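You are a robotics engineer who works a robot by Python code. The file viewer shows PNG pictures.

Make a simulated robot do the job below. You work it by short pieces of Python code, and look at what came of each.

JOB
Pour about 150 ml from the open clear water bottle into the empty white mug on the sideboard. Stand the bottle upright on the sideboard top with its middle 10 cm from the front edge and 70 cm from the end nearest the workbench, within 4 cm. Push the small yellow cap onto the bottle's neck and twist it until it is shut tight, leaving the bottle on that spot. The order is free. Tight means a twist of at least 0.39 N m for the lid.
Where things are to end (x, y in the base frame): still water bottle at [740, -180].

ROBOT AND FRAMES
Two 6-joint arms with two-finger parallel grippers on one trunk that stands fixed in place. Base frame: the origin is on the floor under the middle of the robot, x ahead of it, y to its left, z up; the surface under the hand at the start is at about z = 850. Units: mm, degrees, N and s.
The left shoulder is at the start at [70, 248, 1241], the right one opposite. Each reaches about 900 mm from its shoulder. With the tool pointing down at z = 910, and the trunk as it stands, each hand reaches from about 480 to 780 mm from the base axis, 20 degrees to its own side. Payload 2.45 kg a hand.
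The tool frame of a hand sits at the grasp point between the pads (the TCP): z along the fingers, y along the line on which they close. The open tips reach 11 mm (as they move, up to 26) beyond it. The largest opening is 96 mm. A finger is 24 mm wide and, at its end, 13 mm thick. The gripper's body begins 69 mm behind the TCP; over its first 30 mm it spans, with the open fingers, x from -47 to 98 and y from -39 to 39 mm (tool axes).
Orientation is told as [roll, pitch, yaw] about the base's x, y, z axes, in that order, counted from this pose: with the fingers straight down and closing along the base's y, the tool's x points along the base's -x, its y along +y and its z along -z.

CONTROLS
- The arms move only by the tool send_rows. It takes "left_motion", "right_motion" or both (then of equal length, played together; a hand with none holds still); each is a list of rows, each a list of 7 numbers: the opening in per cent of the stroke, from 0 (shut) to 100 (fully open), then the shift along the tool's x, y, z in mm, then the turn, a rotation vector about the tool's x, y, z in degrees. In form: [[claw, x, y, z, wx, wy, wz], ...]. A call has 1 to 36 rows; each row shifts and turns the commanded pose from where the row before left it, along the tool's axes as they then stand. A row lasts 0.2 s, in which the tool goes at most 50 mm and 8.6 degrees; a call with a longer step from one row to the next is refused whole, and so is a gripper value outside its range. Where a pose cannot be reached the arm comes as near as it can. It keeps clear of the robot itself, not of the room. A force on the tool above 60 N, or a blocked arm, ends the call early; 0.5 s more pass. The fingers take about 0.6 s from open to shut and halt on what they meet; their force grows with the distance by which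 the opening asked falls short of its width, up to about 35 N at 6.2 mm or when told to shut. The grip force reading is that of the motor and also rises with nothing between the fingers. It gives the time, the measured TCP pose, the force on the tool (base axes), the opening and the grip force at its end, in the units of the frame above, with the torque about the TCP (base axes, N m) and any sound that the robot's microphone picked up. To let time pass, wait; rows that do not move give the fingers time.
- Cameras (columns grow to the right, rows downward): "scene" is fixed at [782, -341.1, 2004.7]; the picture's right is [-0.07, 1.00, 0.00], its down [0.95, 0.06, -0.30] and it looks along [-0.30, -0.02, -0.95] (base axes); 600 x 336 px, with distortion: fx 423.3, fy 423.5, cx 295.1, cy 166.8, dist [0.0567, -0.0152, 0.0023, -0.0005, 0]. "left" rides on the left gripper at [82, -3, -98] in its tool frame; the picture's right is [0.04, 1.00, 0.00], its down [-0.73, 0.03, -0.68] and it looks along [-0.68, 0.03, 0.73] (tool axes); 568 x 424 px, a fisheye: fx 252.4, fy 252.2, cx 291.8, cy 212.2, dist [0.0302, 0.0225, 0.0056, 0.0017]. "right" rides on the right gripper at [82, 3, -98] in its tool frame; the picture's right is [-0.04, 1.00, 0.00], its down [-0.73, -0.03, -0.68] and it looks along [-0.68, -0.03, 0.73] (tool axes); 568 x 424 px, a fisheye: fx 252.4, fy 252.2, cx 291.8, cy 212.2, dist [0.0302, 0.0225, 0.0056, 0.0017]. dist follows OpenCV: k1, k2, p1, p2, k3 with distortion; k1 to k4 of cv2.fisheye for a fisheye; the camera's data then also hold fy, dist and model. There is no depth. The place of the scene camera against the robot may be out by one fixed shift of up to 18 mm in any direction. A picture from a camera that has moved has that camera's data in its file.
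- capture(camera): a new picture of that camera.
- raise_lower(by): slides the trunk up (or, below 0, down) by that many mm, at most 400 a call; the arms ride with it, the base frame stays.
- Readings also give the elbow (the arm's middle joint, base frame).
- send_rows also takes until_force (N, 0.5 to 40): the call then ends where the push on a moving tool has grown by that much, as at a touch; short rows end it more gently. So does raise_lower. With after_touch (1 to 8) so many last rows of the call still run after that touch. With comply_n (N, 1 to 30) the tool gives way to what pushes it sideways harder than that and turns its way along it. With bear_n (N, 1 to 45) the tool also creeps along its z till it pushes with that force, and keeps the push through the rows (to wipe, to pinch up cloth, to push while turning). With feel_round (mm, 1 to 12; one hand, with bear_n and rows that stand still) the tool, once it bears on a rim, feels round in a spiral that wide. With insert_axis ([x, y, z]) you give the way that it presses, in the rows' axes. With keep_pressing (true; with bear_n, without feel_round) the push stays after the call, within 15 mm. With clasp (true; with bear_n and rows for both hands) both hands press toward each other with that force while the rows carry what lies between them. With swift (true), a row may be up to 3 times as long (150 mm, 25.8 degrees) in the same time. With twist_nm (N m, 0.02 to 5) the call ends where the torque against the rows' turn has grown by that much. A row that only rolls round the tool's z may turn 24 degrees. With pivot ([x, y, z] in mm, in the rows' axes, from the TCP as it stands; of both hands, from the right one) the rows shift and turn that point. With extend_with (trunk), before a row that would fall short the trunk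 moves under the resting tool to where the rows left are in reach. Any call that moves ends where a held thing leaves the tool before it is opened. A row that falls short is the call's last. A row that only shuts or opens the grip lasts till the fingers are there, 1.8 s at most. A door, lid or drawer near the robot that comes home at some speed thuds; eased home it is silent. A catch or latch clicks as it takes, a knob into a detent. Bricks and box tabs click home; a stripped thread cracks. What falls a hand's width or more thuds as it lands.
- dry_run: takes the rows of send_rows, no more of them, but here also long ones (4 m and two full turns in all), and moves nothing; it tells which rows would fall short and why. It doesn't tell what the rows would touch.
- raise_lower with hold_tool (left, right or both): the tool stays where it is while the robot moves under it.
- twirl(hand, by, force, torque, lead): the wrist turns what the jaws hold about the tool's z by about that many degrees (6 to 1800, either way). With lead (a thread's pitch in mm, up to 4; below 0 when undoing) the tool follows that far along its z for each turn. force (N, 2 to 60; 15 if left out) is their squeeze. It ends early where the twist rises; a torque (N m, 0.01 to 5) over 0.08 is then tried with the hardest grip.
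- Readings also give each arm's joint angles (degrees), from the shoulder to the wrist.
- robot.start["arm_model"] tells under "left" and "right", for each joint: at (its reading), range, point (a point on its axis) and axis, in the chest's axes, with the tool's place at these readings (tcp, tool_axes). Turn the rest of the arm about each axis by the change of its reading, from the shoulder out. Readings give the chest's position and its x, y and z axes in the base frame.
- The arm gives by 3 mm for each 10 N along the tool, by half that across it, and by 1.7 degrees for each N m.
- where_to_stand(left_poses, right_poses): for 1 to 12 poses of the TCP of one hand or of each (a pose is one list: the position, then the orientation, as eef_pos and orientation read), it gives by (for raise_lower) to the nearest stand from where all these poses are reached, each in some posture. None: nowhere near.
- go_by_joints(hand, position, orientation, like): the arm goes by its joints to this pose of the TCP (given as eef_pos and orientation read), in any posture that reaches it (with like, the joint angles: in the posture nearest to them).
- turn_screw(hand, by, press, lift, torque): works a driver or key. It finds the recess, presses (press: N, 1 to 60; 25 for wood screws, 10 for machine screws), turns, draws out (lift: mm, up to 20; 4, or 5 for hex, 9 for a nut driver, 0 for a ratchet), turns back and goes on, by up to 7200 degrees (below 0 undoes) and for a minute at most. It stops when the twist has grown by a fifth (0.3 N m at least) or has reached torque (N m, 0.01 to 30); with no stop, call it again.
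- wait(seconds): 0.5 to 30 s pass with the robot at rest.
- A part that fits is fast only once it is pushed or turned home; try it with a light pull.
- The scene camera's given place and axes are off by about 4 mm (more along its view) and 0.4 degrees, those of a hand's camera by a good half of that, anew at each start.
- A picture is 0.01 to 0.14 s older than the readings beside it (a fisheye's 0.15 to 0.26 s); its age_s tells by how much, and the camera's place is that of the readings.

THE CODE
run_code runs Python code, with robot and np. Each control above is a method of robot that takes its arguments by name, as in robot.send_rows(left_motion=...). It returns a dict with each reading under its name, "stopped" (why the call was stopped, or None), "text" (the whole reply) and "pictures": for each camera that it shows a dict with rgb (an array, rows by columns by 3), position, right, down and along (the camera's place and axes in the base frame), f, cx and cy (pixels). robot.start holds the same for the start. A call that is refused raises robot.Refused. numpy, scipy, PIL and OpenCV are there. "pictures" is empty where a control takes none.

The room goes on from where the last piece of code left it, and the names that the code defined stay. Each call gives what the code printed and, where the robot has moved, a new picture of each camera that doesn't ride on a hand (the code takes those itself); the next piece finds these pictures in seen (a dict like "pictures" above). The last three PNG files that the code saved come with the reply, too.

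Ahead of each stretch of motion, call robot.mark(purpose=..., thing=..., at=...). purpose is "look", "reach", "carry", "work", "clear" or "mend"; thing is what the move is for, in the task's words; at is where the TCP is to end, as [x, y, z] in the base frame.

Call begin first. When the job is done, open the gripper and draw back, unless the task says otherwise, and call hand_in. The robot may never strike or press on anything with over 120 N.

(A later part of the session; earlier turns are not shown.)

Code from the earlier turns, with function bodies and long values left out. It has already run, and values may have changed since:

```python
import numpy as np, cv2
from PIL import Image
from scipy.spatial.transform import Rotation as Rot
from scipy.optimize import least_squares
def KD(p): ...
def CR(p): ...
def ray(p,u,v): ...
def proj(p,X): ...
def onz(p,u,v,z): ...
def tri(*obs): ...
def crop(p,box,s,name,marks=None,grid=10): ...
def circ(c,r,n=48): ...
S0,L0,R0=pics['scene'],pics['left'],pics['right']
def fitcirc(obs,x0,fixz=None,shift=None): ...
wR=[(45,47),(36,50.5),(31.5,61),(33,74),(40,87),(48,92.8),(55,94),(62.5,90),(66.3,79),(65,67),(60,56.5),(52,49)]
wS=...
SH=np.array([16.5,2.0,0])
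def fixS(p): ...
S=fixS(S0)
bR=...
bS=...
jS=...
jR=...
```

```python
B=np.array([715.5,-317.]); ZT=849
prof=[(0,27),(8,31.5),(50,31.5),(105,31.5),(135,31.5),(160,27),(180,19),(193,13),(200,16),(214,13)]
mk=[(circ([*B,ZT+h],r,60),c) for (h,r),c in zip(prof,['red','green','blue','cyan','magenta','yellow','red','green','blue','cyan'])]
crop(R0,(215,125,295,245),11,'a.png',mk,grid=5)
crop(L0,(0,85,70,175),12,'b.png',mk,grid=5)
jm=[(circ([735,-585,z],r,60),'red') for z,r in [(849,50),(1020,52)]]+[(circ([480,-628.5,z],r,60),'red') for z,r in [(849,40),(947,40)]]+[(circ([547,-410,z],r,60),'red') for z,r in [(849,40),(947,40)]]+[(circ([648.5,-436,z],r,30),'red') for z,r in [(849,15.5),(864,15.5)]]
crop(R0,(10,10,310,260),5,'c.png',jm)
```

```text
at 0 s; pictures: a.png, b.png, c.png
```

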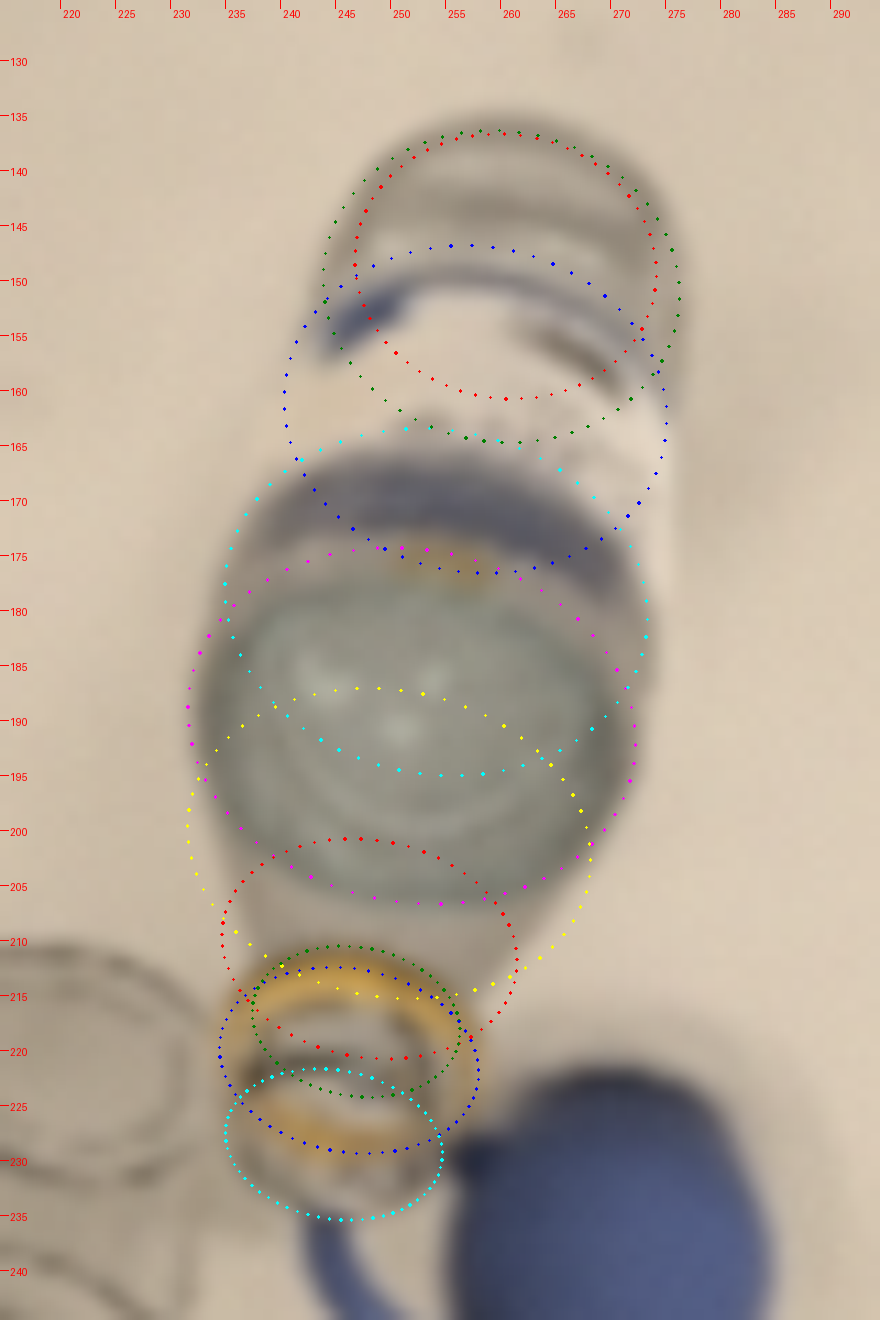

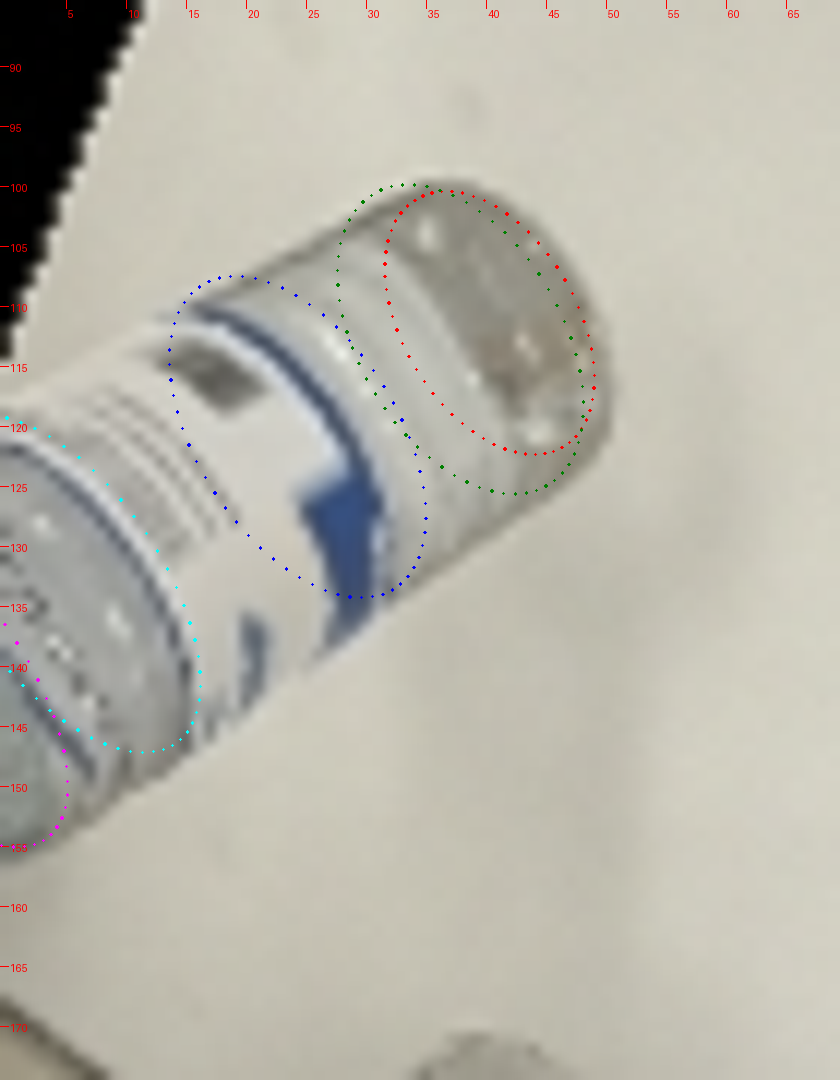

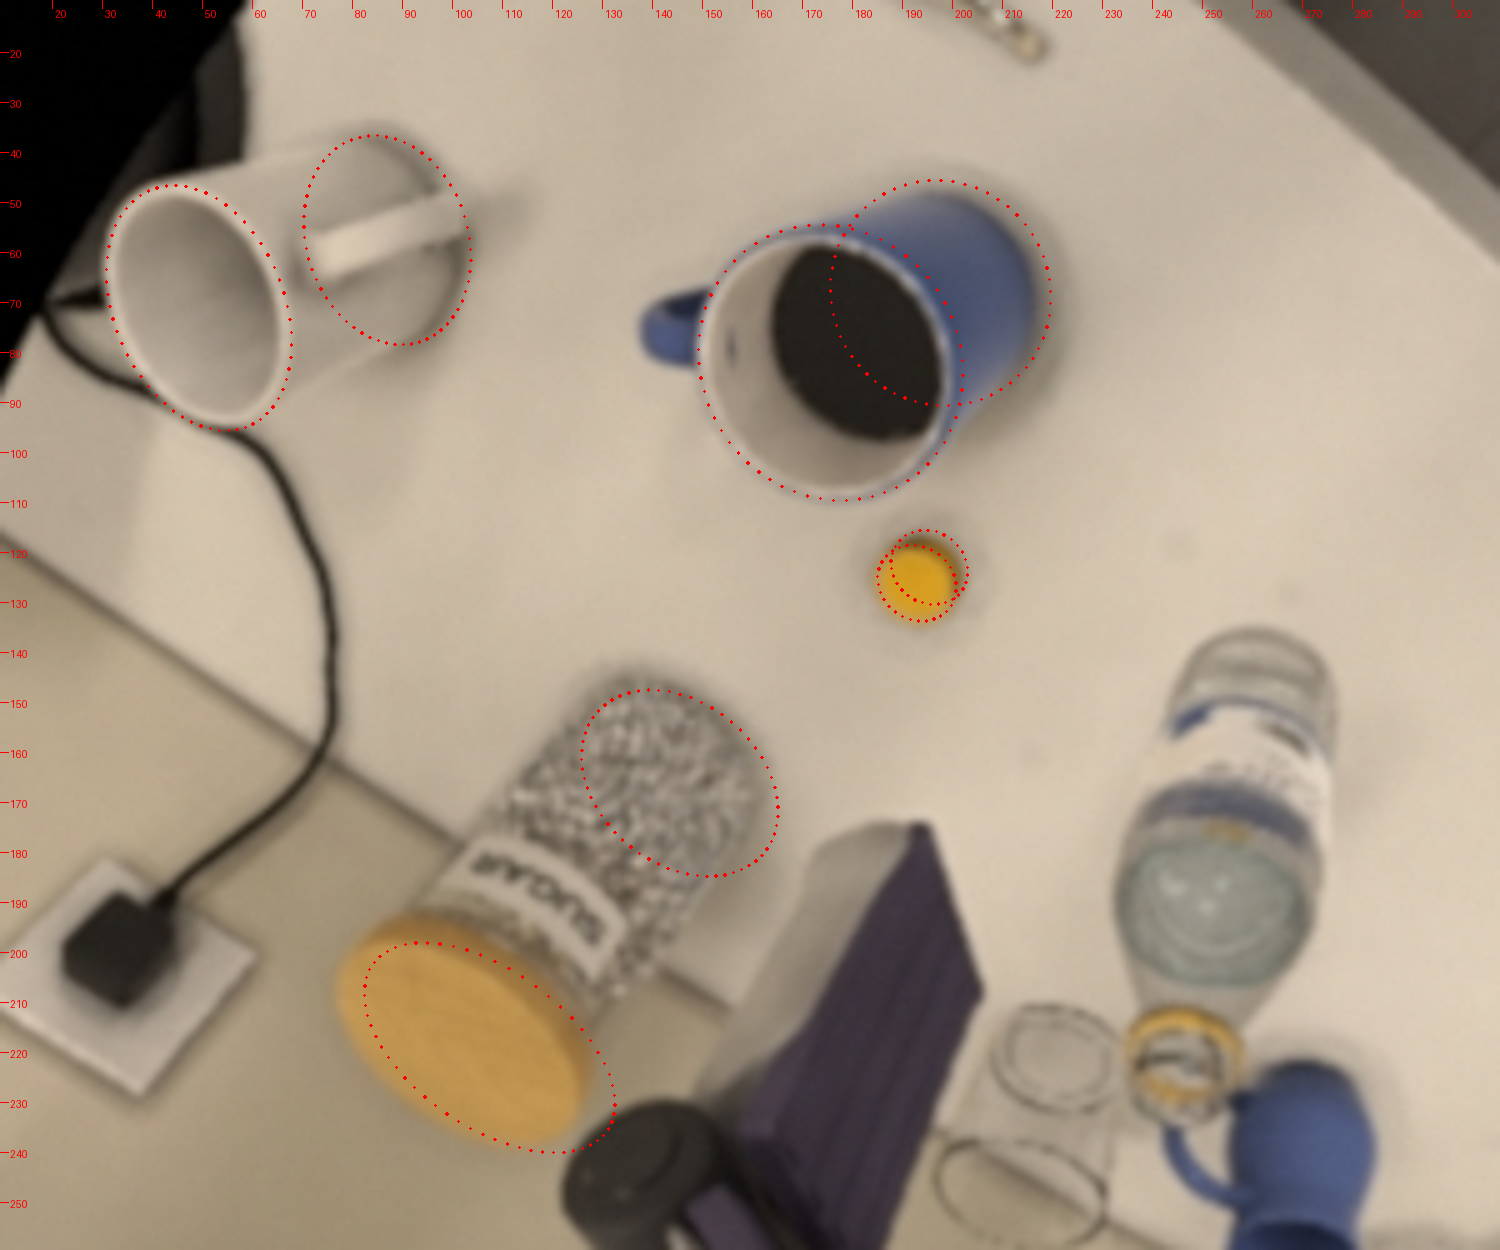

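```python
AM=robot.start['arm_model']
R_0=np.diag([-1.,1,-1])
def o2R(o): return Rot.from_euler('xyz',o,degrees=True).as_matrix()@R_0
def R2o(R): return Rot.from_matrix(R@R_0.T).as_euler('xyz',degrees=True)
def rv(a,deg): a=np.array(a,float); return Rot.from_rotvec(a/np.linalg.norm(a)*np.radians(deg)).as_matrix()
CH=np.array(robot.start['chest position']); CA=np.array(robot.start['chest axes']).T
def fk(h,q,dz=0):
    m=AM[h]; T=np.eye(4); pts=[]
    for i in range(7):
        p=np.array(m['point'][i]); pts.append(T[:3,:3]@p+T[:3,3])
        if i==2: continue
        R=rv(m['axis'][i],q[i]-m['at'][i]); Ti=np.eye(4); Ti[:3,:3]=R; Ti[:3,3]=p-R@p; T=T@Ti
    tcp=T[:3,:3]@np.array(m['tcp'])+T[:3,3]; R=T[:3,:3]@np.array(m['tool_axes']).T
    c=CH+[0,0,dz]
    return CA@tcp+c, CA@R, [CA@p+c for p in pts]
def ik(h,P,R,q0,dz=0):
    idx=[0,1,3,4,5,6]
    def mkq(x): q=np.zeros(7); q[idx]=x; return q
    def res(x):
        p,Rr,_=fk(h,mkq(x),dz); return np.r_[p-P,Rot.from_matrix(Rr@R.T).as_rotvec()*200]
    s=least_squares(res,np.array(q0,float)[idx]); return mkq(s.x),np.linalg.norm(s.fun)
for h in('left','right'):
    p,R,_=fk(h,robot.start[h+'_joint angles']); print(p,R2o(R),robot.start[h+'_eef_pos'])
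def side(hd,pitch): return rv([0,0,1],hd)@rv([0,1,0],-(90-pitch))@R_0
print(side(-25,20), R2o(side(-25,20)))
# obstacles as upright cylinders (x,y,r,ztop)
OB={'white':(480,-628.5,41,948),'whandle':(482,-566,14,938),'blue':(547,-410,41,949),'bhandle':(534,-466,16,940),'jar':(729,-593,55,1025),
    'kettle':(372,-756,80,1075),'spout':(425,-704,14,1050),'cap':(648.5,-437,16,863),'spoon':(430,-400,60,860)}
def cyl_d(X,o):
    dr=np.hypot(X[:,0]-o[0],X[:,1]-o[1])-o[2]; dz=X[:,2]-o[3]
    return np.where((dr>0)&(dz>0),np.hypot(dr,dz),np.maximum(dr,dz))
def boxpts(x,y,z,n=5):
    return np.array([[a,b,c] for a in np.linspace(*x,n) for b in np.linspace(*y,n) for c in np.linspace(*z,n)])
def handpts(w):
    P=[boxpts((-47,98),(-39,39),(-99,-69),7),boxpts((60,108),(-25,25),(-125,-90),3),boxpts((-55,55),(-55,55),(-240,-99))]
    for s in(1,-1):
        P.append(boxpts((-12,12),(s*w/2,s*(w/2+14)),(-25,18),3)); P.append(boxpts((-18,18),(s*w/2,s*(w/2+30)),(-70,-22),3))
    return np.vstack(P)
prof=[(0,28),(8,32.5),(30,32.5),(50,32.5),(70,32.5),(90,32.5),(110,32.5),(135,32),(148,29.5),(160,25.5),(170,21.5),(180,17),(190,13),(197,16.5),(202,15),(213,13)]
BP=np.vstack([circ([0,0,h],r,24) for h,r in prof])
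def table_d(X):
    s=((X[:,0]-1160)-(X[:,1]-388))/np.sqrt(2)  # >0 on the top
    dz=X[:,2]-ZT
    return np.where(s>0,dz,np.where(dz>0,np.hypot(s,dz),-s))
def clear(X):
    d={k:float(cyl_d(X,o).min()) for k,o in OB.items()}; d['table']=float(table_d(X).min()); return d
def fmt(d,lim=45): return ' '.join(f'{k}:{v:.0f}' for k,v in d.items() if v<lim)
HG=92; PITCH=20; HB=213; RL=11.5
MUG=np.array([480,-628.5])
def pourpose(d,hd,th,lipz,off):
    ph=np.radians(d+180); f=np.array([np.cos(ph),np.sin(ph),0]); n=np.cross([0,0,1],f)
    Rt=rv(n,th); lip=np.r_[MUG,lipz]-off*f
    base=lip-Rt@(np.array([0,0,HB])+RL*f)
    return base+Rt@[0,0,HG], Rt@side(hd,PITCH), base, Rt
q0=robot.start['right_joint angles']
for d in (25,32,40,135,150):
  for rel in ((-90,-60,-40) if d<90 else (-45,-20,0)):
    hd=d+180-rel; hd=(hd+180)%360-180
    q,e=ik('right',np.array([600,-500,1050.]),side(-40,20),[60,20,0,90,0,20,0])
    for th,lz in((65,975),(85,968)):
        P,R,base,Rt=pourpose(d,hd,th,lz,16)
        q,e=ik('right',P,R,q)
        print(d,hd,th,P.round(),q.round(),round(e),'| hand',fmt(clear(handpts(65)@R.T+P)),'| bottle',fmt(clear(BP@Rt.T+base)))
```

```text
[ 674.58  248.44 1190.3 ] [-0.  -0.3  0. ] [679.5, 248.0, 1186.8]
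[ 558.1  -247.94 1191.2 ] [-0.   -0.19 -0.  ] [564.1, -249.3, 1188.7]
[[-0.31  0.42  0.85]
 [ 0.14  0.91 -0.4 ]
 [-0.94  0.   -0.34]] [ -0. -70. -25.]
25 -65 65 [ 598. -573.  934.] [101.  28.   0.  96.  20.  80.  60.] 0 | hand white:31 whandle:4 blue:-17 bhandle:-2 jar:41 cap:41 spoon:29 table:21 | bottle white:9 whandle:37 jar:-3 table:20
25 -65 85 [ 605. -570.  969.] [103.  29.   0.  97.  17.  86.  78.] 0 | hand white:42 whandle:13 blue:-13 bhandle:-4 | bottle white:14 whandle:42 jar:-10
25 -95 65 [ 598. -573.  934.] [113.  29.   0.  96.  42.  50.  51.] 0 | hand whandle:29 blue:4 bhandle:1 jar:34 table:36 | bottle white:9 whandle:37 jar:-3 table:20
25 -95 85 [ 605. -570.  969.] [118.  35.   0. 102.  24.  54.  74.] 0 | hand whandle:39 blue:27 bhandle:20 jar:36 | bottle white:14 whandle:42 jar:-10
25 -115 65 [ 598. -573.  934.] [117.  31.   0.  88.  75.  33.  24.] 0 | hand blue:29 bhandle:20 jar:32 table:42 | bottle white:9 whandle:37 jar:-3 table:20
25 -115 85 [ 605. -570.  969.] [125.  39.   0.  97.  43.  30.  57.] 0 | hand bhandle:40 jar:34 | bottle white:14 whandle:42 jar:-10
32 -58 65 [ 591. -559.  934.] [101.  31.   0. 100.  10.  83.  61.] 0 | hand white:31 whandle:2 blue:-36 bhandle:-15 spoon:27 table:21 | bottle white:8 whandle:30 jar:18 table:20
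32 -58 85 [ 597. -556.  969.] [103.  32.   0. 101.   7.  89.  78.] 0 | hand white:42 whandle:12 blue:-11 bhandle:-6 | bottle white:14 whandle:37 jar:15
32 -88 65 [ 591. -559.  934.] [115.  31.   0. 101.  32.  51.  53.] 0 | hand whandle:24 blue:-10 bhandle:1 jar:42 table:36 | bottle white:8 whandle:30 jar:18 table:20
32 -88 85 [ 597. -556.  969.] [120.  38.   0. 106.  14.  55.  73.] 0 | hand whandle:35 blue:27 bhandle:11 jar:44 | bottle white:14 whandle:37 jar:15
32 -108 65 [ 591. -559.  934.] [119.  32.   0.  93.  64.  33.  29.] 0 | hand whandle:45 blue:22 bhandle:11 jar:40 table:42 | bottle white:8 whandle:30 jar:18 table:20
32 -108 85 [ 597. -556.  969.] [127.  42.   0. 101.  34.  30.  57.] 0 | hand blue:41 bhandle:30 jar:38 | bottle white:14 whandle:37 jar:15
40 -50 65 [ 580. -545.  934.] [102.  35.   0. 104.  -2.  85.  59.] 0 | hand white:31 whandle:-3 blue:-37 bhandle:-13 spoon:22 table:21 | bottle white:9 whandle:23 bhandle:41 cap:36 table:20
40 -50 85 [ 585. -540.  969.] [104.  36.   0. 105.  -5.  92.  77.] 0 | hand white:42 whandle:10 blue:-24 bhandle:-8 | bottle white:14 whandle:31
40 -80 65 [ 580. -545.  934.] [116.  35.   0. 106.  21.  53.  54.] 0 | hand whandle:22 blue:-24 bhandle:-7 table:36 | bottle white:9 whandle:23 bhandle:41 cap:36 table:20
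40 -80 85 [ 585. -540.  969.] [122.  43.   0. 110.   4.  55.  71.] 0 | hand whandle:33 blue:25 bhandle:2 | bottle white:14 whandle:31
40 -100 65 [ 580. -545.  934.] [121.  34.   0.  99.  51.  33.  33.] 0 | hand whandle:41 blue:2 bhandle:2 table:42 | bottle white:9 whandle:23 bhandle:41 cap:36 table:20
40 -100 85 [ 585. -540.  969.] [130.  46.   0. 105.  25.  29.  55.] 0 | hand blue:33 bhandle:12 | bottle white:14 whandle:31
135 0 65 [ 388. -536.  934.] [ 149.   90.    0.   88.  143.   52. -191.] 57 | hand kettle:-10 table:40 | bottle white:8 whandle:21 table:20
135 0 85 [ 383. -531.  969.] [ 154.   90.    0.   84.  145.   70. -177.] 37 | hand kettle:-25 spout:43 | bottle white:14 whandle:30
135 -25 65 [ 388. -536.  934.] [ 160.   90.    0.  107.   92.   61. -129.] 42 | hand kettle:35 | bottle white:8 whandle:21 table:20
135 -25 85 [ 383. -531.  969.] [ 165.   90.    0.   97.  114.   75. -140.] 20 | hand kettle:17 | bottle white:14 whandle:30
135 -45 65 [ 388. -536.  934.] [ 162.   90.    0.  115.   77.   73. -108.] 4 | hand  | bottle white:8 whandle:21 table:20
135 -45 85 [ 383. -531.  969.] [ 151.   71.    0.  103.  115.   66. -128.] 0 | hand  | bottle white:14 whandle:30
150 15 65 [ 367. -563.  934.] [148.  90.   0.  80. -34. -66. -28.] 42 | hand kettle:-40 spout:35 table:40 | bottle white:8 whandle:36 table:20
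150 15 85 [ 361. -560.  969.] [155.  90.   0.  78. -37. -82.  -9.] 20 | hand kettle:-36 spout:21 | bottle white:14 whandle:41
150 -10 65 [ 367. -563.  934.] [ 160.   90.    0.   97.  104.   66. -158.] 50 | hand kettle:8 | bottle white:8 whandle:36 table:20
150 -10 85 [ 361. -560.  969.] [ 165.   90.    0.   91.  115.   83. -159.] 19 | hand kettle:-2 spout:26 | bottle white:14 whandle:41
150 -30 65 [ 367. -563.  934.] [ 162.   90.    0.  110.   80.   75. -127.] 26 | hand kettle:42 | bottle white:8 whandle:36 table:20
150 -30 85 [ 361. -560.  969.] [ 160.   82.    0.  102.  104.   80. -140.] 0 | hand kettle:33 | bottle white:14 whandle:41
at 0 s; pictures: none, as the robot has not moved
```

```python
def mkvox(pr,step=1.0):
    hs=np.arange(1.5,pr[-1][0],step); rs=np.interp(hs,*np.array(pr).T)
    xs=np.arange(-35,35,0.5)+.25
    H,X=np.meshgrid(hs,xs,indexing='ij'); W=2*np.sqrt(np.clip(rs[:,None]**2-X**2,0,None))*0.5*step/1000
    return H,X,W
inner=[(0,27),(8,32),(130,32),(140,31),(150,28.5),(160,25),(170,21),(180,16.5),(190,12),(195,11),(213,11)]
H,X,W=mkvox(inner)
print('total',W.sum(),'at138',W[H<138].sum())
for th in range(55,96,3):
    t=np.radians(th); Z=H*np.cos(t)-X*np.sin(t); zl=213*np.cos(t)-11*np.sin(t)
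    m=Z<zl; print(th,round(W[m].sum()),round((W*H)[m].sum()/W[m].sum()), 'with 4mm head',round(W[Z<zl+4].sum()))
for d,hd in ((33,-110),(33,-120),(33,-130),(35,-120),(35,-130)):
    q,e=ik('right',np.array([600,-500,1050.]),side(-60,20),[110,20,0,90,30,50,0])
    for th,lz in((45,1030),(60,990),(70,975),(85,968)):
        P,R,base,Rt=pourpose(d,hd,th,lz,16)
        q,e=ik('right',P,R,q)
        print(d,hd,th,P.round(),q.round(),round(e),'| hand',fmt(clear(handpts(65)@R.T+P)),'| bottle',fmt(clear(BP@Rt.T+base)))
for hd in (-20,-35,-50,-65):
    P=np.r_[B,ZT+HG];R=side(hd,20); q,e=ik('right',P,R,[110,0,0,90,0,50,0]); print(hd,q.round(),round(e),fmt(clear(handpts(96)@R.T+P),80))
    P=np.array([738,-180,ZT+HG]); q,e=ik('right',P,R,[110,0,0,90,0,50,0]); print('  place',q.round(),round(e))
for dz in (0,-60,-120):
  for hd in (-35,-45,-55):
    P=np.array([738,-180,ZT+HG]); q,e=ik('left',P,side(hd,20),[110,0,0,60,0,50,0],dz); print(dz,hd,'left',q.round(),round(e))
  q,e=ik('right',np.array([738,-180,1085]),R_0,[130,0,0,60,0,-60,0],dz); print(dz,'capon',q.round(),round(e))
  q,e=ik('right',np.array([648,-437,865]),R_0,[130,0,0,60,0,-60,0],dz); print(dz,'cap',q.round(),round(e))
```

```text
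total 536.7646219720635 at138 437.2330438150443
55 530 85 with 4mm head 533
58 527 85 with 4mm head 532
61 523 84 with 4mm head 530
64 516 83 with 4mm head 526
67 506 82 with 4mm head 519
70 492 80 with 4mm head 509
73 472 78 with 4mm head 494
76 444 76 with 4mm head 470
79 397 74 with 4mm head 434
82 333 74 with 4mm head 377
85 263 75 with 4mm head 308
88 191 78 with 4mm head 236
91 123 84 with 4mm head 165
94 63 98 with 4mm head 100
33 -110 45 [ 572. -569.  953.] [118.  27.   0.  88.  91.  44.  -2.] 0 | hand white:37 whandle:28 blue:15 bhandle:23 | bottle white:20 whandle:38 jar:36 table:19
33 -110 60 [ 586. -560.  939.] [119.  31.   0.  91.  77.  34.  15.] 0 | hand whandle:43 blue:24 bhandle:12 jar:41 | bottle white:14 whandle:32 jar:23 table:20
33 -110 70 [ 592. -556.  944.] [122.  35.   0.  95.  63.  29.  30.] 0 | hand blue:31 bhandle:13 jar:39 | bottle white:11 whandle:32 jar:20 table:36
33 -110 85 [ 595. -554.  969.] [128.  43.   0. 100.  39.  26.  52.] 0 | hand blue:41 bhandle:29 jar:39 | bottle white:14 whandle:37 jar:19
33 -120 45 [ 572. -569.  953.] [116.  27.   0.  80. 110.  47. -17.] 0 | hand white:43 whandle:32 blue:34 bhandle:27 jar:42 | bottle white:20 whandle:38 jar:36 table:19
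33 -120 60 [ 586. -560.  939.] [119.  31.   0.  85. 104.  33.  -8.] 0 | hand blue:38 bhandle:18 jar:37 | bottle white:14 whandle:32 jar:23 table:20
33 -120 70 [ 592. -556.  944.] [122.  35.   0.  89.  95.  25.   2.] 0 | hand blue:37 bhandle:23 jar:37 | bottle white:11 whandle:32 jar:20 table:36
33 -120 85 [ 595. -554.  969.] [129.  43.   0.  95.  73.  17.  21.] 0 | hand bhandle:33 jar:38 | bottle white:14 whandle:37 jar:19
33 -130 45 [ 572. -569.  953.] [114.  27.   0.  71. 127.  53. -30.] 0 | hand whandle:34 bhandle:27 jar:33 | bottle white:20 whandle:38 jar:36 table:19
33 -130 60 [ 586. -560.  939.] [117.  31.   0.  77. 128.  38. -28.] 0 | hand blue:42 bhandle:24 jar:35 | bottle white:14 whandle:32 jar:23 table:20
33 -130 70 [ 592. -556.  944.] [121.  35.   0.  81. 127.  29. -27.] 0 | hand blue:44 bhandle:26 jar:34 | bottle white:11 whandle:32 jar:20 table:36
33 -130 85 [ 595. -554.  969.] [128.  43.   0.  88. 125.  18. -27.] 0 | hand bhandle:40 jar:38 | bottle white:14 whandle:37 jar:19
35 -120 45 [ 570. -566.  953.] [117.  27.   0.  81. 112.  46. -19.] 0 | hand white:44 whandle:31 blue:30 bhandle:25 jar:44 | bottle white:20 whandle:37 jar:41 table:19
35 -120 60 [ 584. -556.  939.] [119.  31.   0.  85. 107.  33. -11.] 0 | hand blue:36 bhandle:17 jar:39 | bottle white:14 whandle:30 jar:30 table:20
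35 -120 70 [ 589. -552.  944.] [123.  36.   0.  89. 100.  25.  -4.] 0 | hand blue:35 bhandle:18 jar:39 | bottle white:11 whandle:30 jar:27 table:36
35 -120 85 [ 593. -550.  969.] [130.  44.   0.  94.  82.  16.  11.] 0 | hand blue:42 bhandle:31 jar:40 | bottle white:14 whandle:35 jar:26
35 -130 45 [ 570. -566.  953.] [114.  27.   0.  71. 129.  53. -31.] 0 | hand whandle:33 bhandle:25 jar:36 | bottle white:20 whandle:37 jar:41 table:19
35 -130 60 [ 584. -556.  939.] [117.  31.   0.  77. 131.  38. -31.] 0 | hand blue:40 bhandle:19 jar:36 | bottle white:14 whandle:30 jar:30 table:20
35 -130 70 [ 589. -552.  944.] [121.  36.   0.  81. 131.  30. -32.] 0 | hand blue:40 bhandle:22 jar:36 | bottle white:11 whandle:30 jar:27 table:36
35 -130 85 [ 593. -550.  969.] [128.  44.   0.  87. 133.  19. -36.] 0 | hand bhandle:39 jar:40 | bottle white:14 whandle:35 jar:26
-20 [105.   0.   0.  94.  22.  59.  -5.] 0 blue:45 table:21
  place [104. -18.   0.  84.  43.  53. -10.] 0
-35 [104.  -6.   0.  88.  46.  57. -11.] 0 blue:55 table:21
  place [101. -21.   0.  74.  68.  54. -24.] 0
-50 [102. -10.   0.  78.  70.  58. -23.] 0 blue:70 table:21
  place [ 96. -23.   0.  59.  90.  62. -39.] 0
-65 [ 97. -11.   0.  64.  91.  65. -36.] 0 blue:78 table:21
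  place [ 85. -22.   0.  34. 103.  76. -53.] 0
0 -35 left [ 94. -33.   0.  53.  -6.  30.   6.] 0
0 -45 left [ 93. -29.   0.  51. -30.  32.  22.] 0
0 -55 left [ 90. -26.   0.  45. -54.  35.  38.] 0
0 capon [110.  -6.   0.  35.   2. -75.   5.] 0
0 cap [101.  19.   0.  58.  -6. -43. -15.] 0
-60 -35 left [104. -35.   0.  61.  -7.  30.  13.] 0
-60 -45 left [103. -31.   0.  59. -30.  33.  27.] 0
-60 -55 left [100. -27.   0.  54. -52.  36.  40.] 0
-60 capon [113.  -6.   0.  29.   2. -84.   5.] 0
-60 cap [109.  20.   0.  63.  -9. -45. -13.] 0
-120 -35 left [114. -37.   0.  66. -11.  28.  23.] 0
-120 -45 left [112. -33.   0.  64. -33.  33.  35.] 0
-120 -55 left [109. -29.   0.  59. -53.  37.  46.] 0
-120 capon [109.  -6.   0.  10.   2. -98.   6.] 2
-120 cap [117.  21.   0.  66. -12. -50. -11.] 0
at 0 s; pictures: none, as the robot has not moved
```

```python
for T in ([738,-180],[732,-172]):
 for dz in (0,-40,-80):
  for pt in (10,20):
   for hd in (-60,-68,-76,-84):
    P=np.array([*T,ZT+HG]); q,e=ik('left',P,side(hd,pt),[90,-20,0,40,-60,50,40],dz); print(T,dz,pt,hd,'left',q.round(),round(e))
for hd in (-60,-70,-80):
    print(hd,robot.where_to_stand(left_poses=[[736,-176,941,*R2o(side(hd,20))]],right_poses=[[736,-176,1085,0,0,0],[648,-437,865,0,0,0]])['text'])
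```

```text
[738, -180] 0 10 -60 left [ 82. -23.   0.  35. -57.  44.  37.] 0
[738, -180] 0 10 -68 left [ 71. -20.   0.  10. -83.  46.  60.] 1
[738, -180] 0 10 -76 left [ 72. -20.   0.  10. -88.  51.  63.] 17
[738, -180] 0 10 -84 left [ 73. -19.   0.  10. -92.  55.  65.] 33
[738, -180] 0 20 -60 left [ 88. -24.   0.  39. -66.  37.  46.] 0
[738, -180] 0 20 -68 left [ 81. -22.   0.  24. -87.  41.  63.] 0
[738, -180] 0 20 -76 left [  75.  -20.    0.   10. -101.   48.   74.] 11
[738, -180] 0 20 -84 left [  75.  -20.    0.   10. -104.   53.   73.] 28
[738, -180] -40 10 -60 left [ 90. -24.   0.  45. -53.  46.  36.] 0
[738, -180] -40 10 -68 left [ 85. -21.   0.  33. -70.  49.  49.] 0
[738, -180] -40 10 -76 left [ 75. -20.   0.  10. -90.  53.  67.] 6
[738, -180] -40 10 -84 left [ 76. -19.   0.  10. -93.  58.  68.] 23
[738, -180] -40 20 -60 left [ 95. -25.   0.  47. -63.  38.  46.] 0
[738, -180] -40 20 -68 left [ 90. -23.   0.  36. -80.  43.  58.] 0
[738, -180] -40 20 -76 left [  78.  -20.    0.   10. -103.   50.   78.] 2
[738, -180] -40 20 -84 left [  79.  -20.    0.   10. -105.   55.   77.] 19
[738, -180] -80 10 -60 left [ 97. -25.   0.  51. -51.  48.  37.] 0
[738, -180] -80 10 -68 left [ 93. -22.   0.  42. -67.  50.  47.] 0
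[738, -180] -80 10 -76 left [ 84. -20.   0.  23. -84.  55.  63.] 0
[738, -180] -80 10 -84 left [ 79. -19.   0.  10. -94.  59.  72.] 15
[738, -180] -80 20 -60 left [101. -26.   0.  52. -62.  39.  48.] 0
[738, -180] -80 20 -68 left [ 97. -23.   0.  43. -78.  44.  58.] 0
[738, -180] -80 20 -76 left [ 90. -21.   0.  27. -94.  50.  70.] 0
[738, -180] -80 20 -84 left [  82.  -20.    0.   10. -106.   57.   80.] 12
[732, -172] 0 10 -60 left [ 85. -23.   0.  41. -54.  47.  34.] 0
[732, -172] 0 10 -68 left [ 78. -20.   0.  26. -73.  49.  49.] 0
[732, -172] 0 10 -76 left [ 72. -19.   0.  10. -89.  53.  63.] 11
[732, -172] 0 10 -84 left [ 73. -18.   0.  10. -93.  57.  64.] 27
[732, -172] 0 20 -60 left [ 90. -24.   0.  44. -62.  39.  42.] 0
[732, -172] 0 20 -68 left [ 85. -22.   0.  33. -81.  43.  56.] 0
[732, -172] 0 20 -76 left [  75.  -20.    0.   10. -102.   49.   74.] 5
[732, -172] 0 20 -84 left [  75.  -19.    0.   10. -104.   54.   73.] 22
[732, -172] -40 10 -60 left [ 92. -24.   0.  49. -51.  49.  33.] 0
[732, -172] -40 10 -68 left [ 88. -21.   0.  39. -67.  51.  45.] 0
[732, -172] -40 10 -76 left [ 76. -19.   0.  12. -89.  55.  66.] 0
[732, -172] -40 10 -84 left [ 76. -18.   0.  10. -93.  59.  68.] 17
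[732, -172] -40 20 -60 left [ 97. -25.   0.  51. -60.  40.  43.] 0
[732, -172] -40 20 -68 left [ 93. -23.   0.  42. -76.  44.  53.] 0
[732, -172] -40 20 -76 left [ 85. -20.   0.  25. -94.  50.  68.] 0
[732, -172] -40 20 -84 left [  78.  -19.    0.   10. -105.   57.   76.] 13
[732, -172] -80 10 -60 left [ 99. -25.   0.  55. -50.  50.  35.] 0
[732, -172] -80 10 -68 left [ 95. -22.   0.  46. -64.  52.  44.] 0
[732, -172] -80 10 -76 left [ 89. -20.   0.  32. -80.  56.  57.] 0
[732, -172] -80 10 -84 left [ 79. -18.   0.  10. -94.  61.  71.] 9
[732, -172] -80 20 -60 left [103. -26.   0.  56. -59.  41.  45.] 0
[732, -172] -80 20 -68 left [ 99. -23.   0.  48. -75.  45.  54.] 0
[732, -172] -80 20 -76 left [ 93. -21.   0.  35. -90.  51.  65.] 0
[732, -172] -80 20 -84 left [  82.  -19.    0.   10. -106.   59.   80.] 5
-60 by: None
-70 by: None
-80 by: None
at 0 s; pictures: scene
```

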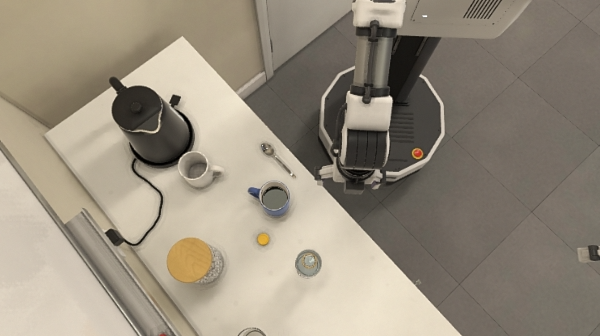

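```python
def wts(**k):
    return robot.where_to_stand(**k)['text']
print('capon',wts(right_poses=[[736,-176,1085,0,0,0]]))
print('cap',wts(right_poses=[[648,-437,865,0,0,0]]))
for T in ([736,-176],[730,-165]):
  for pt in (5,20):
    for hd in (-50,-60,-66,-72,-80):
        print(T,pt,hd,wts(left_poses=[[*T,941,*[float(a) for a in R2o(side(hd,pt))]]]))
```

```text
capon by: None
cap by: -100.0
[736, -176] 5 -50 by: None
[736, -176] 5 -60 by: None
[736, -176] 5 -66 by: -100.0
[736, -176] 5 -72 by: -200.0
[736, -176] 5 -80 by: None
[736, -176] 20 -50 by: None
[736, -176] 20 -60 by: None
[736, -176] 20 -66 by: None
[736, -176] 20 -72 by: None
[736, -176] 20 -80 by: None
[730, -165] 5 -50 by: None
[730, -165] 5 -60 by: None
[730, -165] 5 -66 by: -100.0
[730, -165] 5 -72 by: -200.0
[730, -165] 5 -80 by: None
[730, -165] 20 -50 by: None
[730, -165] 20 -60 by: 0.0
[730, -165] 20 -66 by: None
[730, -165] 20 -72 by: -100.0
[730, -165] 20 -80 by: None
at 0 s; pictures: scene
```

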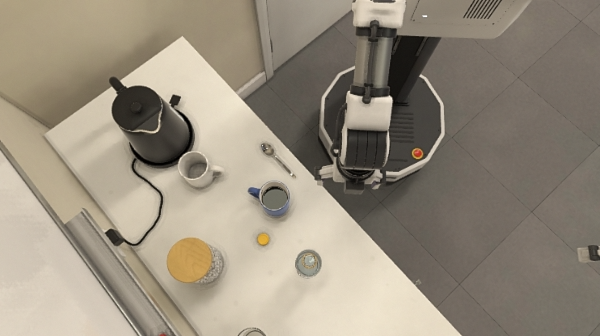

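```python
def torows(P0,R0_,poses):
    rows=[];P=np.array(P0,float);R=R0_
    for (g,Pn,Rn) in poses:
        rows.append([float(g),*map(float,R.T@(np.array(Pn)-P)),*map(float,np.degrees(Rot.from_matrix(R.T@Rn).as_rotvec()))]);P=np.array(Pn,float);R=Rn
    return rows
CMD={h:(np.array(robot.start[h+'_eef_pos'],float),o2R(robot.start[h+'_orientation'])) for h in('left','right')}
def dry(h,poses):
    try: return robot.dry_run(**{h+'_motion':torows(*CMD[h],poses)})['text']
    except robot.Refused as e: return 'REF '+str(e)
for x,z in ((740,1085),(740,1060),(730,1085),(720,1085)):
    print(x,z,dry('right',[(50,[x,-180,z],R_0)]))
print(dry('right',[(50,[648,-437,863],R_0)]))
for T in ([738,-178],[730,-168]):
  for pt in (10,20):
    for hd in (-55,-62,-68):
        R=side(hd,pt);P=np.array([*T,941.])
        print(T,pt,hd,dry('left',[(100,P-R[:,2]*90,R),(100,P,R)]))
```

```text
740 1085 every row is in reach
740 1060 every row is in reach
730 1085 every row is in reach
720 1085 every row is in reach
every row is in reach
[738, -178] 10 -55 left hand would fall short: row 2 (row 2: joint 2 at its end (1 is at the shoulder); short by 45.0 mm and 0.0 degrees; the last pose is in reach with the trunk moved by 50.0 mm; with extend_with the robot looks for a place from which the rows are in reach)
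[738, -178] 10 -62 every row is in reach
[738, -178] 10 -68 every row is in reach
[738, -178] 20 -55 left hand would fall short: row 1, 2 (row 1: the arm would meet the robot's body; short by 140.0 mm and 29.0 degrees; no clear posture reaches the last pose from here; with extend_with the robot looks for a place from which the rows are in reach)
[738, -178] 20 -62 every row is in reach
[738, -178] 20 -68 every row is in reach
[730, -168] 10 -55 left hand would fall short: row 2 (row 2: joint 2 at its end (1 is at the shoulder); short by 34.0 mm and 0.0 degrees; the last pose is in reach with the trunk moved by 50.0 mm; with extend_with the robot looks for a place from which the rows are in reach)
[730, -168] 10 -62 every row is in reach
[730, -168] 10 -68 every row is in reach
[730, -168] 20 -55 left hand would fall short: row 1, 2 (row 1: the arm would meet the robot's body; short by 126.0 mm and 27.0 degrees; the last pose is in reach with the trunk moved by 100.0 mm; with extend_with the robot looks for a place from which the rows are in reach)
[730, -168] 20 -62 every row is in reach
[730, -168] 20 -68 every row is in reach
at 0 s; pictures: scene
```

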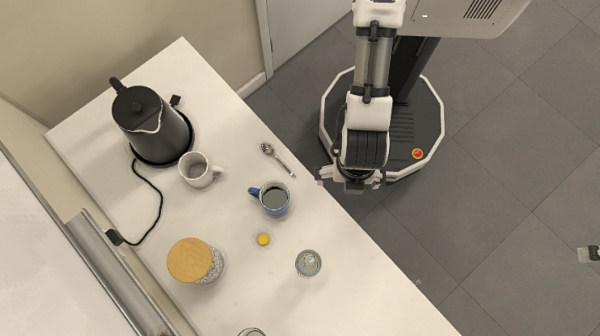

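```python
from scipy.interpolate import CubicSpline, PchipInterpolator
from scipy.spatial.transform import RotationSpline, Slerp
LAST={}
def rd(r,hands=('right',)):
    LAST.update({k:v for k,v in r.items() if k not in('pictures','text')})
    s=f"t={r['t']} stopped={r['stopped']} chest={r.get('chest position')}"
    for h in hands:
        s+=f"\n {h}: P={r[h+'_eef_pos']} o={r[h+'_orientation']} F={r[h+'_contact_force']} T={r[h+'_ft_torque']} w={r[h+'_grip_width']} gf={r[h+'_grasp_force']} q={r[h+'_joint angles']}"
        s+=f"\n   cmd {CMD[h][0].round(1)} {R2o(CMD[h][1]).round(1)}"
    ex=[l for l in r['text'].split('\n') if not l.startswith(('left_','right_','t:','chest','trunk'))]
    print(s, ex if ex else '')
GR={'left':100.,'right':100.}
def ease(s,e0=True,e1=True,a=0.25):
    t=np.linspace(0,1,1001); v=np.ones_like(t)
    if e0: v=np.minimum(v,0.08+np.sin(np.clip(t/a,0,1)*np.pi/2))
    if e1: v=np.minimum(v,0.08+np.sin(np.clip((1-t)/a,0,1)*np.pi/2))
    c=np.r_[0,np.cumsum((v[1:]+v[:-1])/2)]; return np.interp(s,t,c/c[-1])
def path(start,wps,vmax=35,wmax=6.5,n=None,e0=True,e1=True):
    pts=[start]+list(wps)
    G=np.array([p[0] for p in pts],float);P=np.array([p[1] for p in pts],float);R=Rot.from_matrix([p[2] for p in pts])
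    seg=[max(np.linalg.norm(P[i+1]-P[i])/vmax,np.degrees((R[i].inv()*R[i+1]).magnitude())/wmax,1e-3) for i in range(len(pts)-1)]
    u=np.r_[0,np.cumsum(seg)]
    if len(pts)>2: fp=PchipInterpolator(u,P); fr=RotationSpline(u,R)
    else: fp=lambda s:P[0]+np.outer(s/u[-1],P[1]-P[0]); fr=Slerp(u,R)
    if n is None: n=int(np.ceil(u[-1]*1.2))+1
    s=np.clip(ease(np.arange(1,n+1)/n,e0,e1)*u[-1],0,u[-1])
    return [(g,p,r) for g,p,r in zip(np.interp(s,u,G),fp(s),fr(s).as_matrix())]
def cur(h): return (GR[h],*CMD[h])
def steps(h,ps):
    a=np.array(torows(*CMD[h],ps)); return len(a),np.linalg.norm(a[:,1:4],axis=1).max().round(1),np.linalg.norm(a[:,4:],axis=1).max().round(1)
def meas(h): return np.array(LAST[h+'_eef_pos'],float),o2R(LAST[h+'_orientation'])
def go(right=None,left=None,show=True,**kw):
    a={}
    for h,ps in(('right',right),('left',left)):
        if ps is not None: a[h+'_motion']=torows(*CMD[h],ps)
    r=robot.send_rows(**a,**kw); hs=[]
    LAST.update({k:v for k,v in r.items() if k not in('pictures','text')})
    for h,ps in(('right',right),('left',left)):
        if ps is not None:
            hs.append(h); GR[h]=ps[-1][0]
            CMD[h]=(np.array(ps[-1][1],float),ps[-1][2]) if not r['stopped'] else meas(h)
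    if show or r['stopped']: rd(r,hs)
    return r
def minclear(ps,w=None,fn=None):
    out={}
    for g,P,R in ps:
        X=(handpts(g*.96 if w is None else w) if fn is None else fn)@R.T+P
        for k,v in clear(X).items(): out[k]=min(out.get(k,1e9),v)
    return out
def cap(c):
    p=robot.capture(camera=c)['pictures'][c]
    return fixS(p) if c=='scene' else p
HG=90
RG=side(-45,20); PG=np.r_[B,ZT+HG]
PRE=PG-RG[:,2]*100
OB['bottle']=(*B,33,1063)
ps=path(cur('right'),[(100,PRE,RG)])
print(steps('right',ps),fmt(minclear(ps),100),dry('right',ps))
if min(minclear(ps).values())>20:
    robot.mark(purpose='reach',thing='open clear water bottle',at=[float(v) for v in PG])
    go(right=ps)
    rd(robot.wait(seconds=2))
    R1=cap('right'); Image.fromarray(R1['rgb']).resize((1420,1060),Image.LANCZOS).save('a.png')
```

```text
(17, np.float64(16.0), np.float64(5.6)) blue:85 bottle:54 table:56 right hand would fall short: row 11, 12, 13, 14, 15, 16, 17 (row 11: the arm would meet the robot's body; short by 11.0 mm and 4.0 degrees; another posture of the arm reaches the last pose; with extend_with the robot looks for a place from which the rows are in reach)
t=3.5 stopped=None chest=[5.2, 0.7, 1240.3]
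 right: P=[615.2, -249.0, 1054.8] o=[-9.4, -43.8, -21.9] F=[0.3, 0.0, 0.4] T=[0.0, 0.0, -0.01] w=95.9 gf=0.0 q=[136.0, -17.1, 0.0, 113.6, -114.0, -22.9, 151.2]
   cmd [ 649.1 -250.6  973.2] [ -0. -70. -45.] ["right hand out of reach, approached as far as the arm can: row 11 (row 11: the arm would meet the robot's body; short by 11.0 mm and 4.0 degrees)", "right joints allow a turn about the tool's z of: [20.0, -320.0]"]
t=5.5 stopped=None chest=[5.3, 0.7, 1240.3]
 right: P=[615.3, -249.1, 1054.8] o=[-9.4, -43.8, -21.8] F=[-0.2, 0.5, 0.2] T=[-0.04, 0.02, -0.02] w=95.9 gf=0.0 q=[136.0, -17.1, 0.0, 113.6, -114.0, -22.9, 151.1]
   cmd [ 649.1 -250.6  973.2] [ -0. -70. -45.]
at 5 s; pictures: scene, a.png
```

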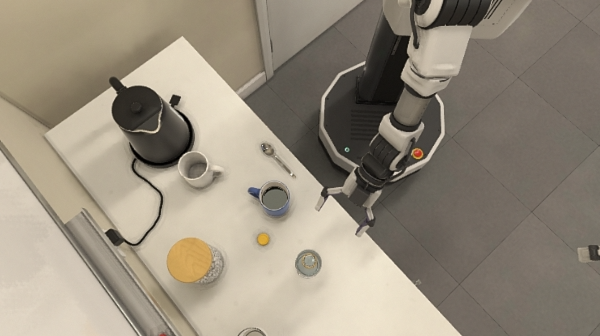

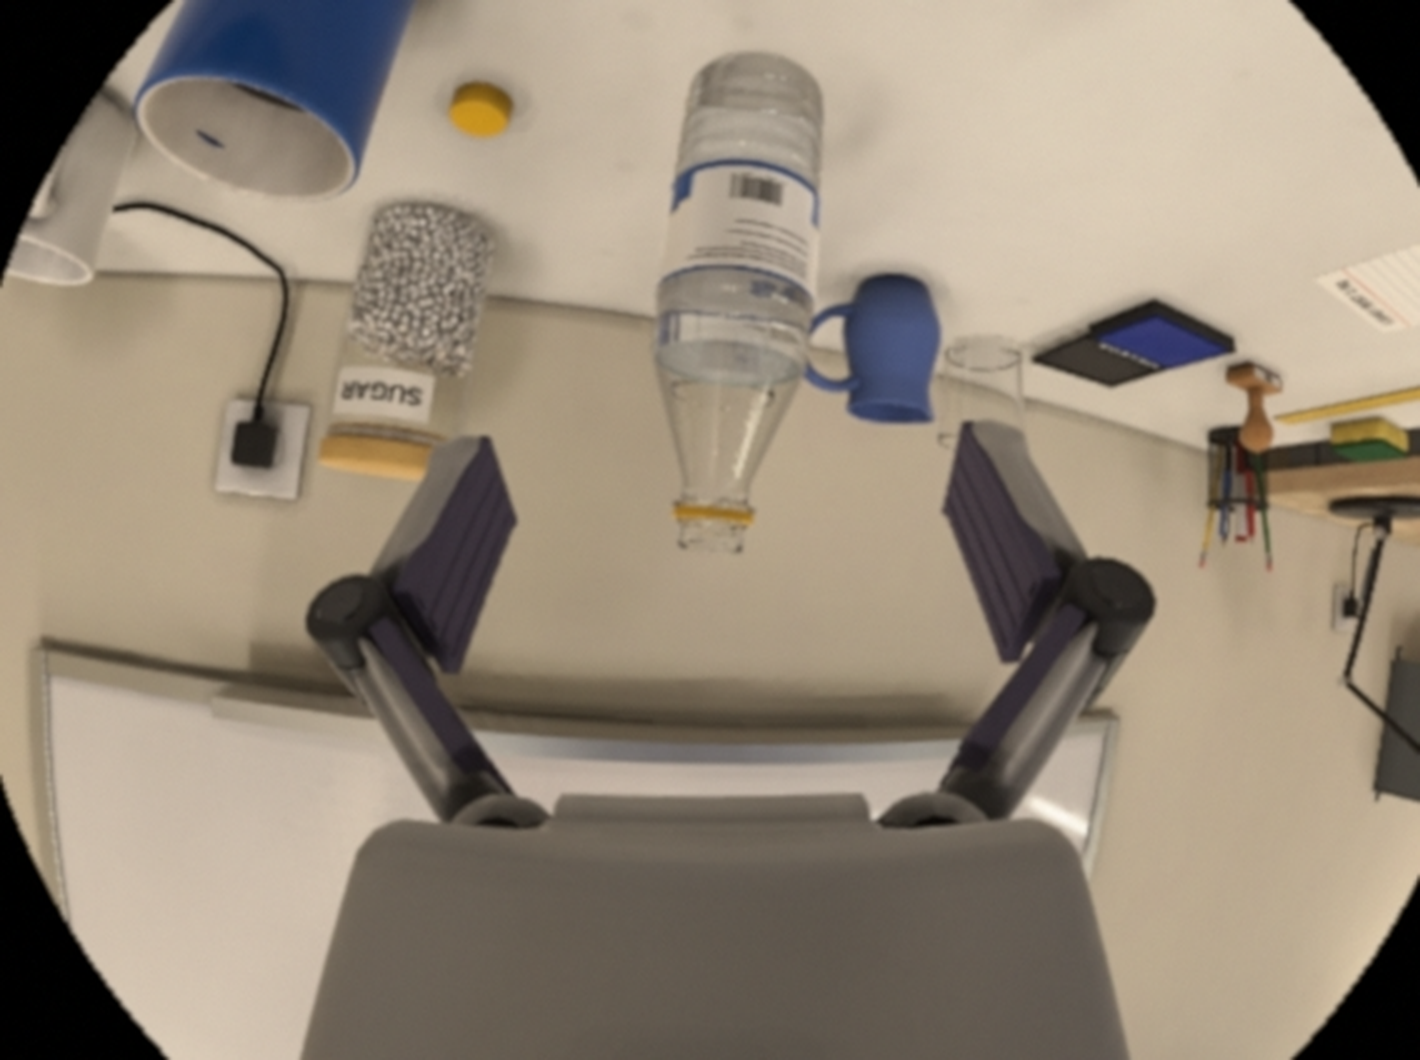

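```python
CMD['right']=meas('right')
print(robot.dry_run(right_motion=[[100,0,0,0,0,0,0]])['text'])
print('ring',tri((R0,246.5,221),(R1,285,205.8)))
print('mouth',tri((R0,245,227),(R1,284,219.5)))
print('cap',tri((R0,192.7,126.3),(R1,191.5,46)))
crop(R1,(240,10,350,130),10,'a.png',grid=5)
crop(R1,(240,115,350,235),10,'b.png',grid=5)
crop(R1,(0,0,220,130),6,'c.png',jm)
```

```text
every row is in reach
ring (array([ 716.89, -316.58, 1047.61]), [0.510678606696631, 0.5106786066967989])
mouth (array([ 715.17, -315.97, 1061.03]), [1.1948935593793306, 1.1948935593793037])
cap (array([ 653.39, -441.41,  852.48]), [0.2981370011709119, 0.2981370011709047])
at 5 s; pictures: scene, a.png, b.png, c.png
```

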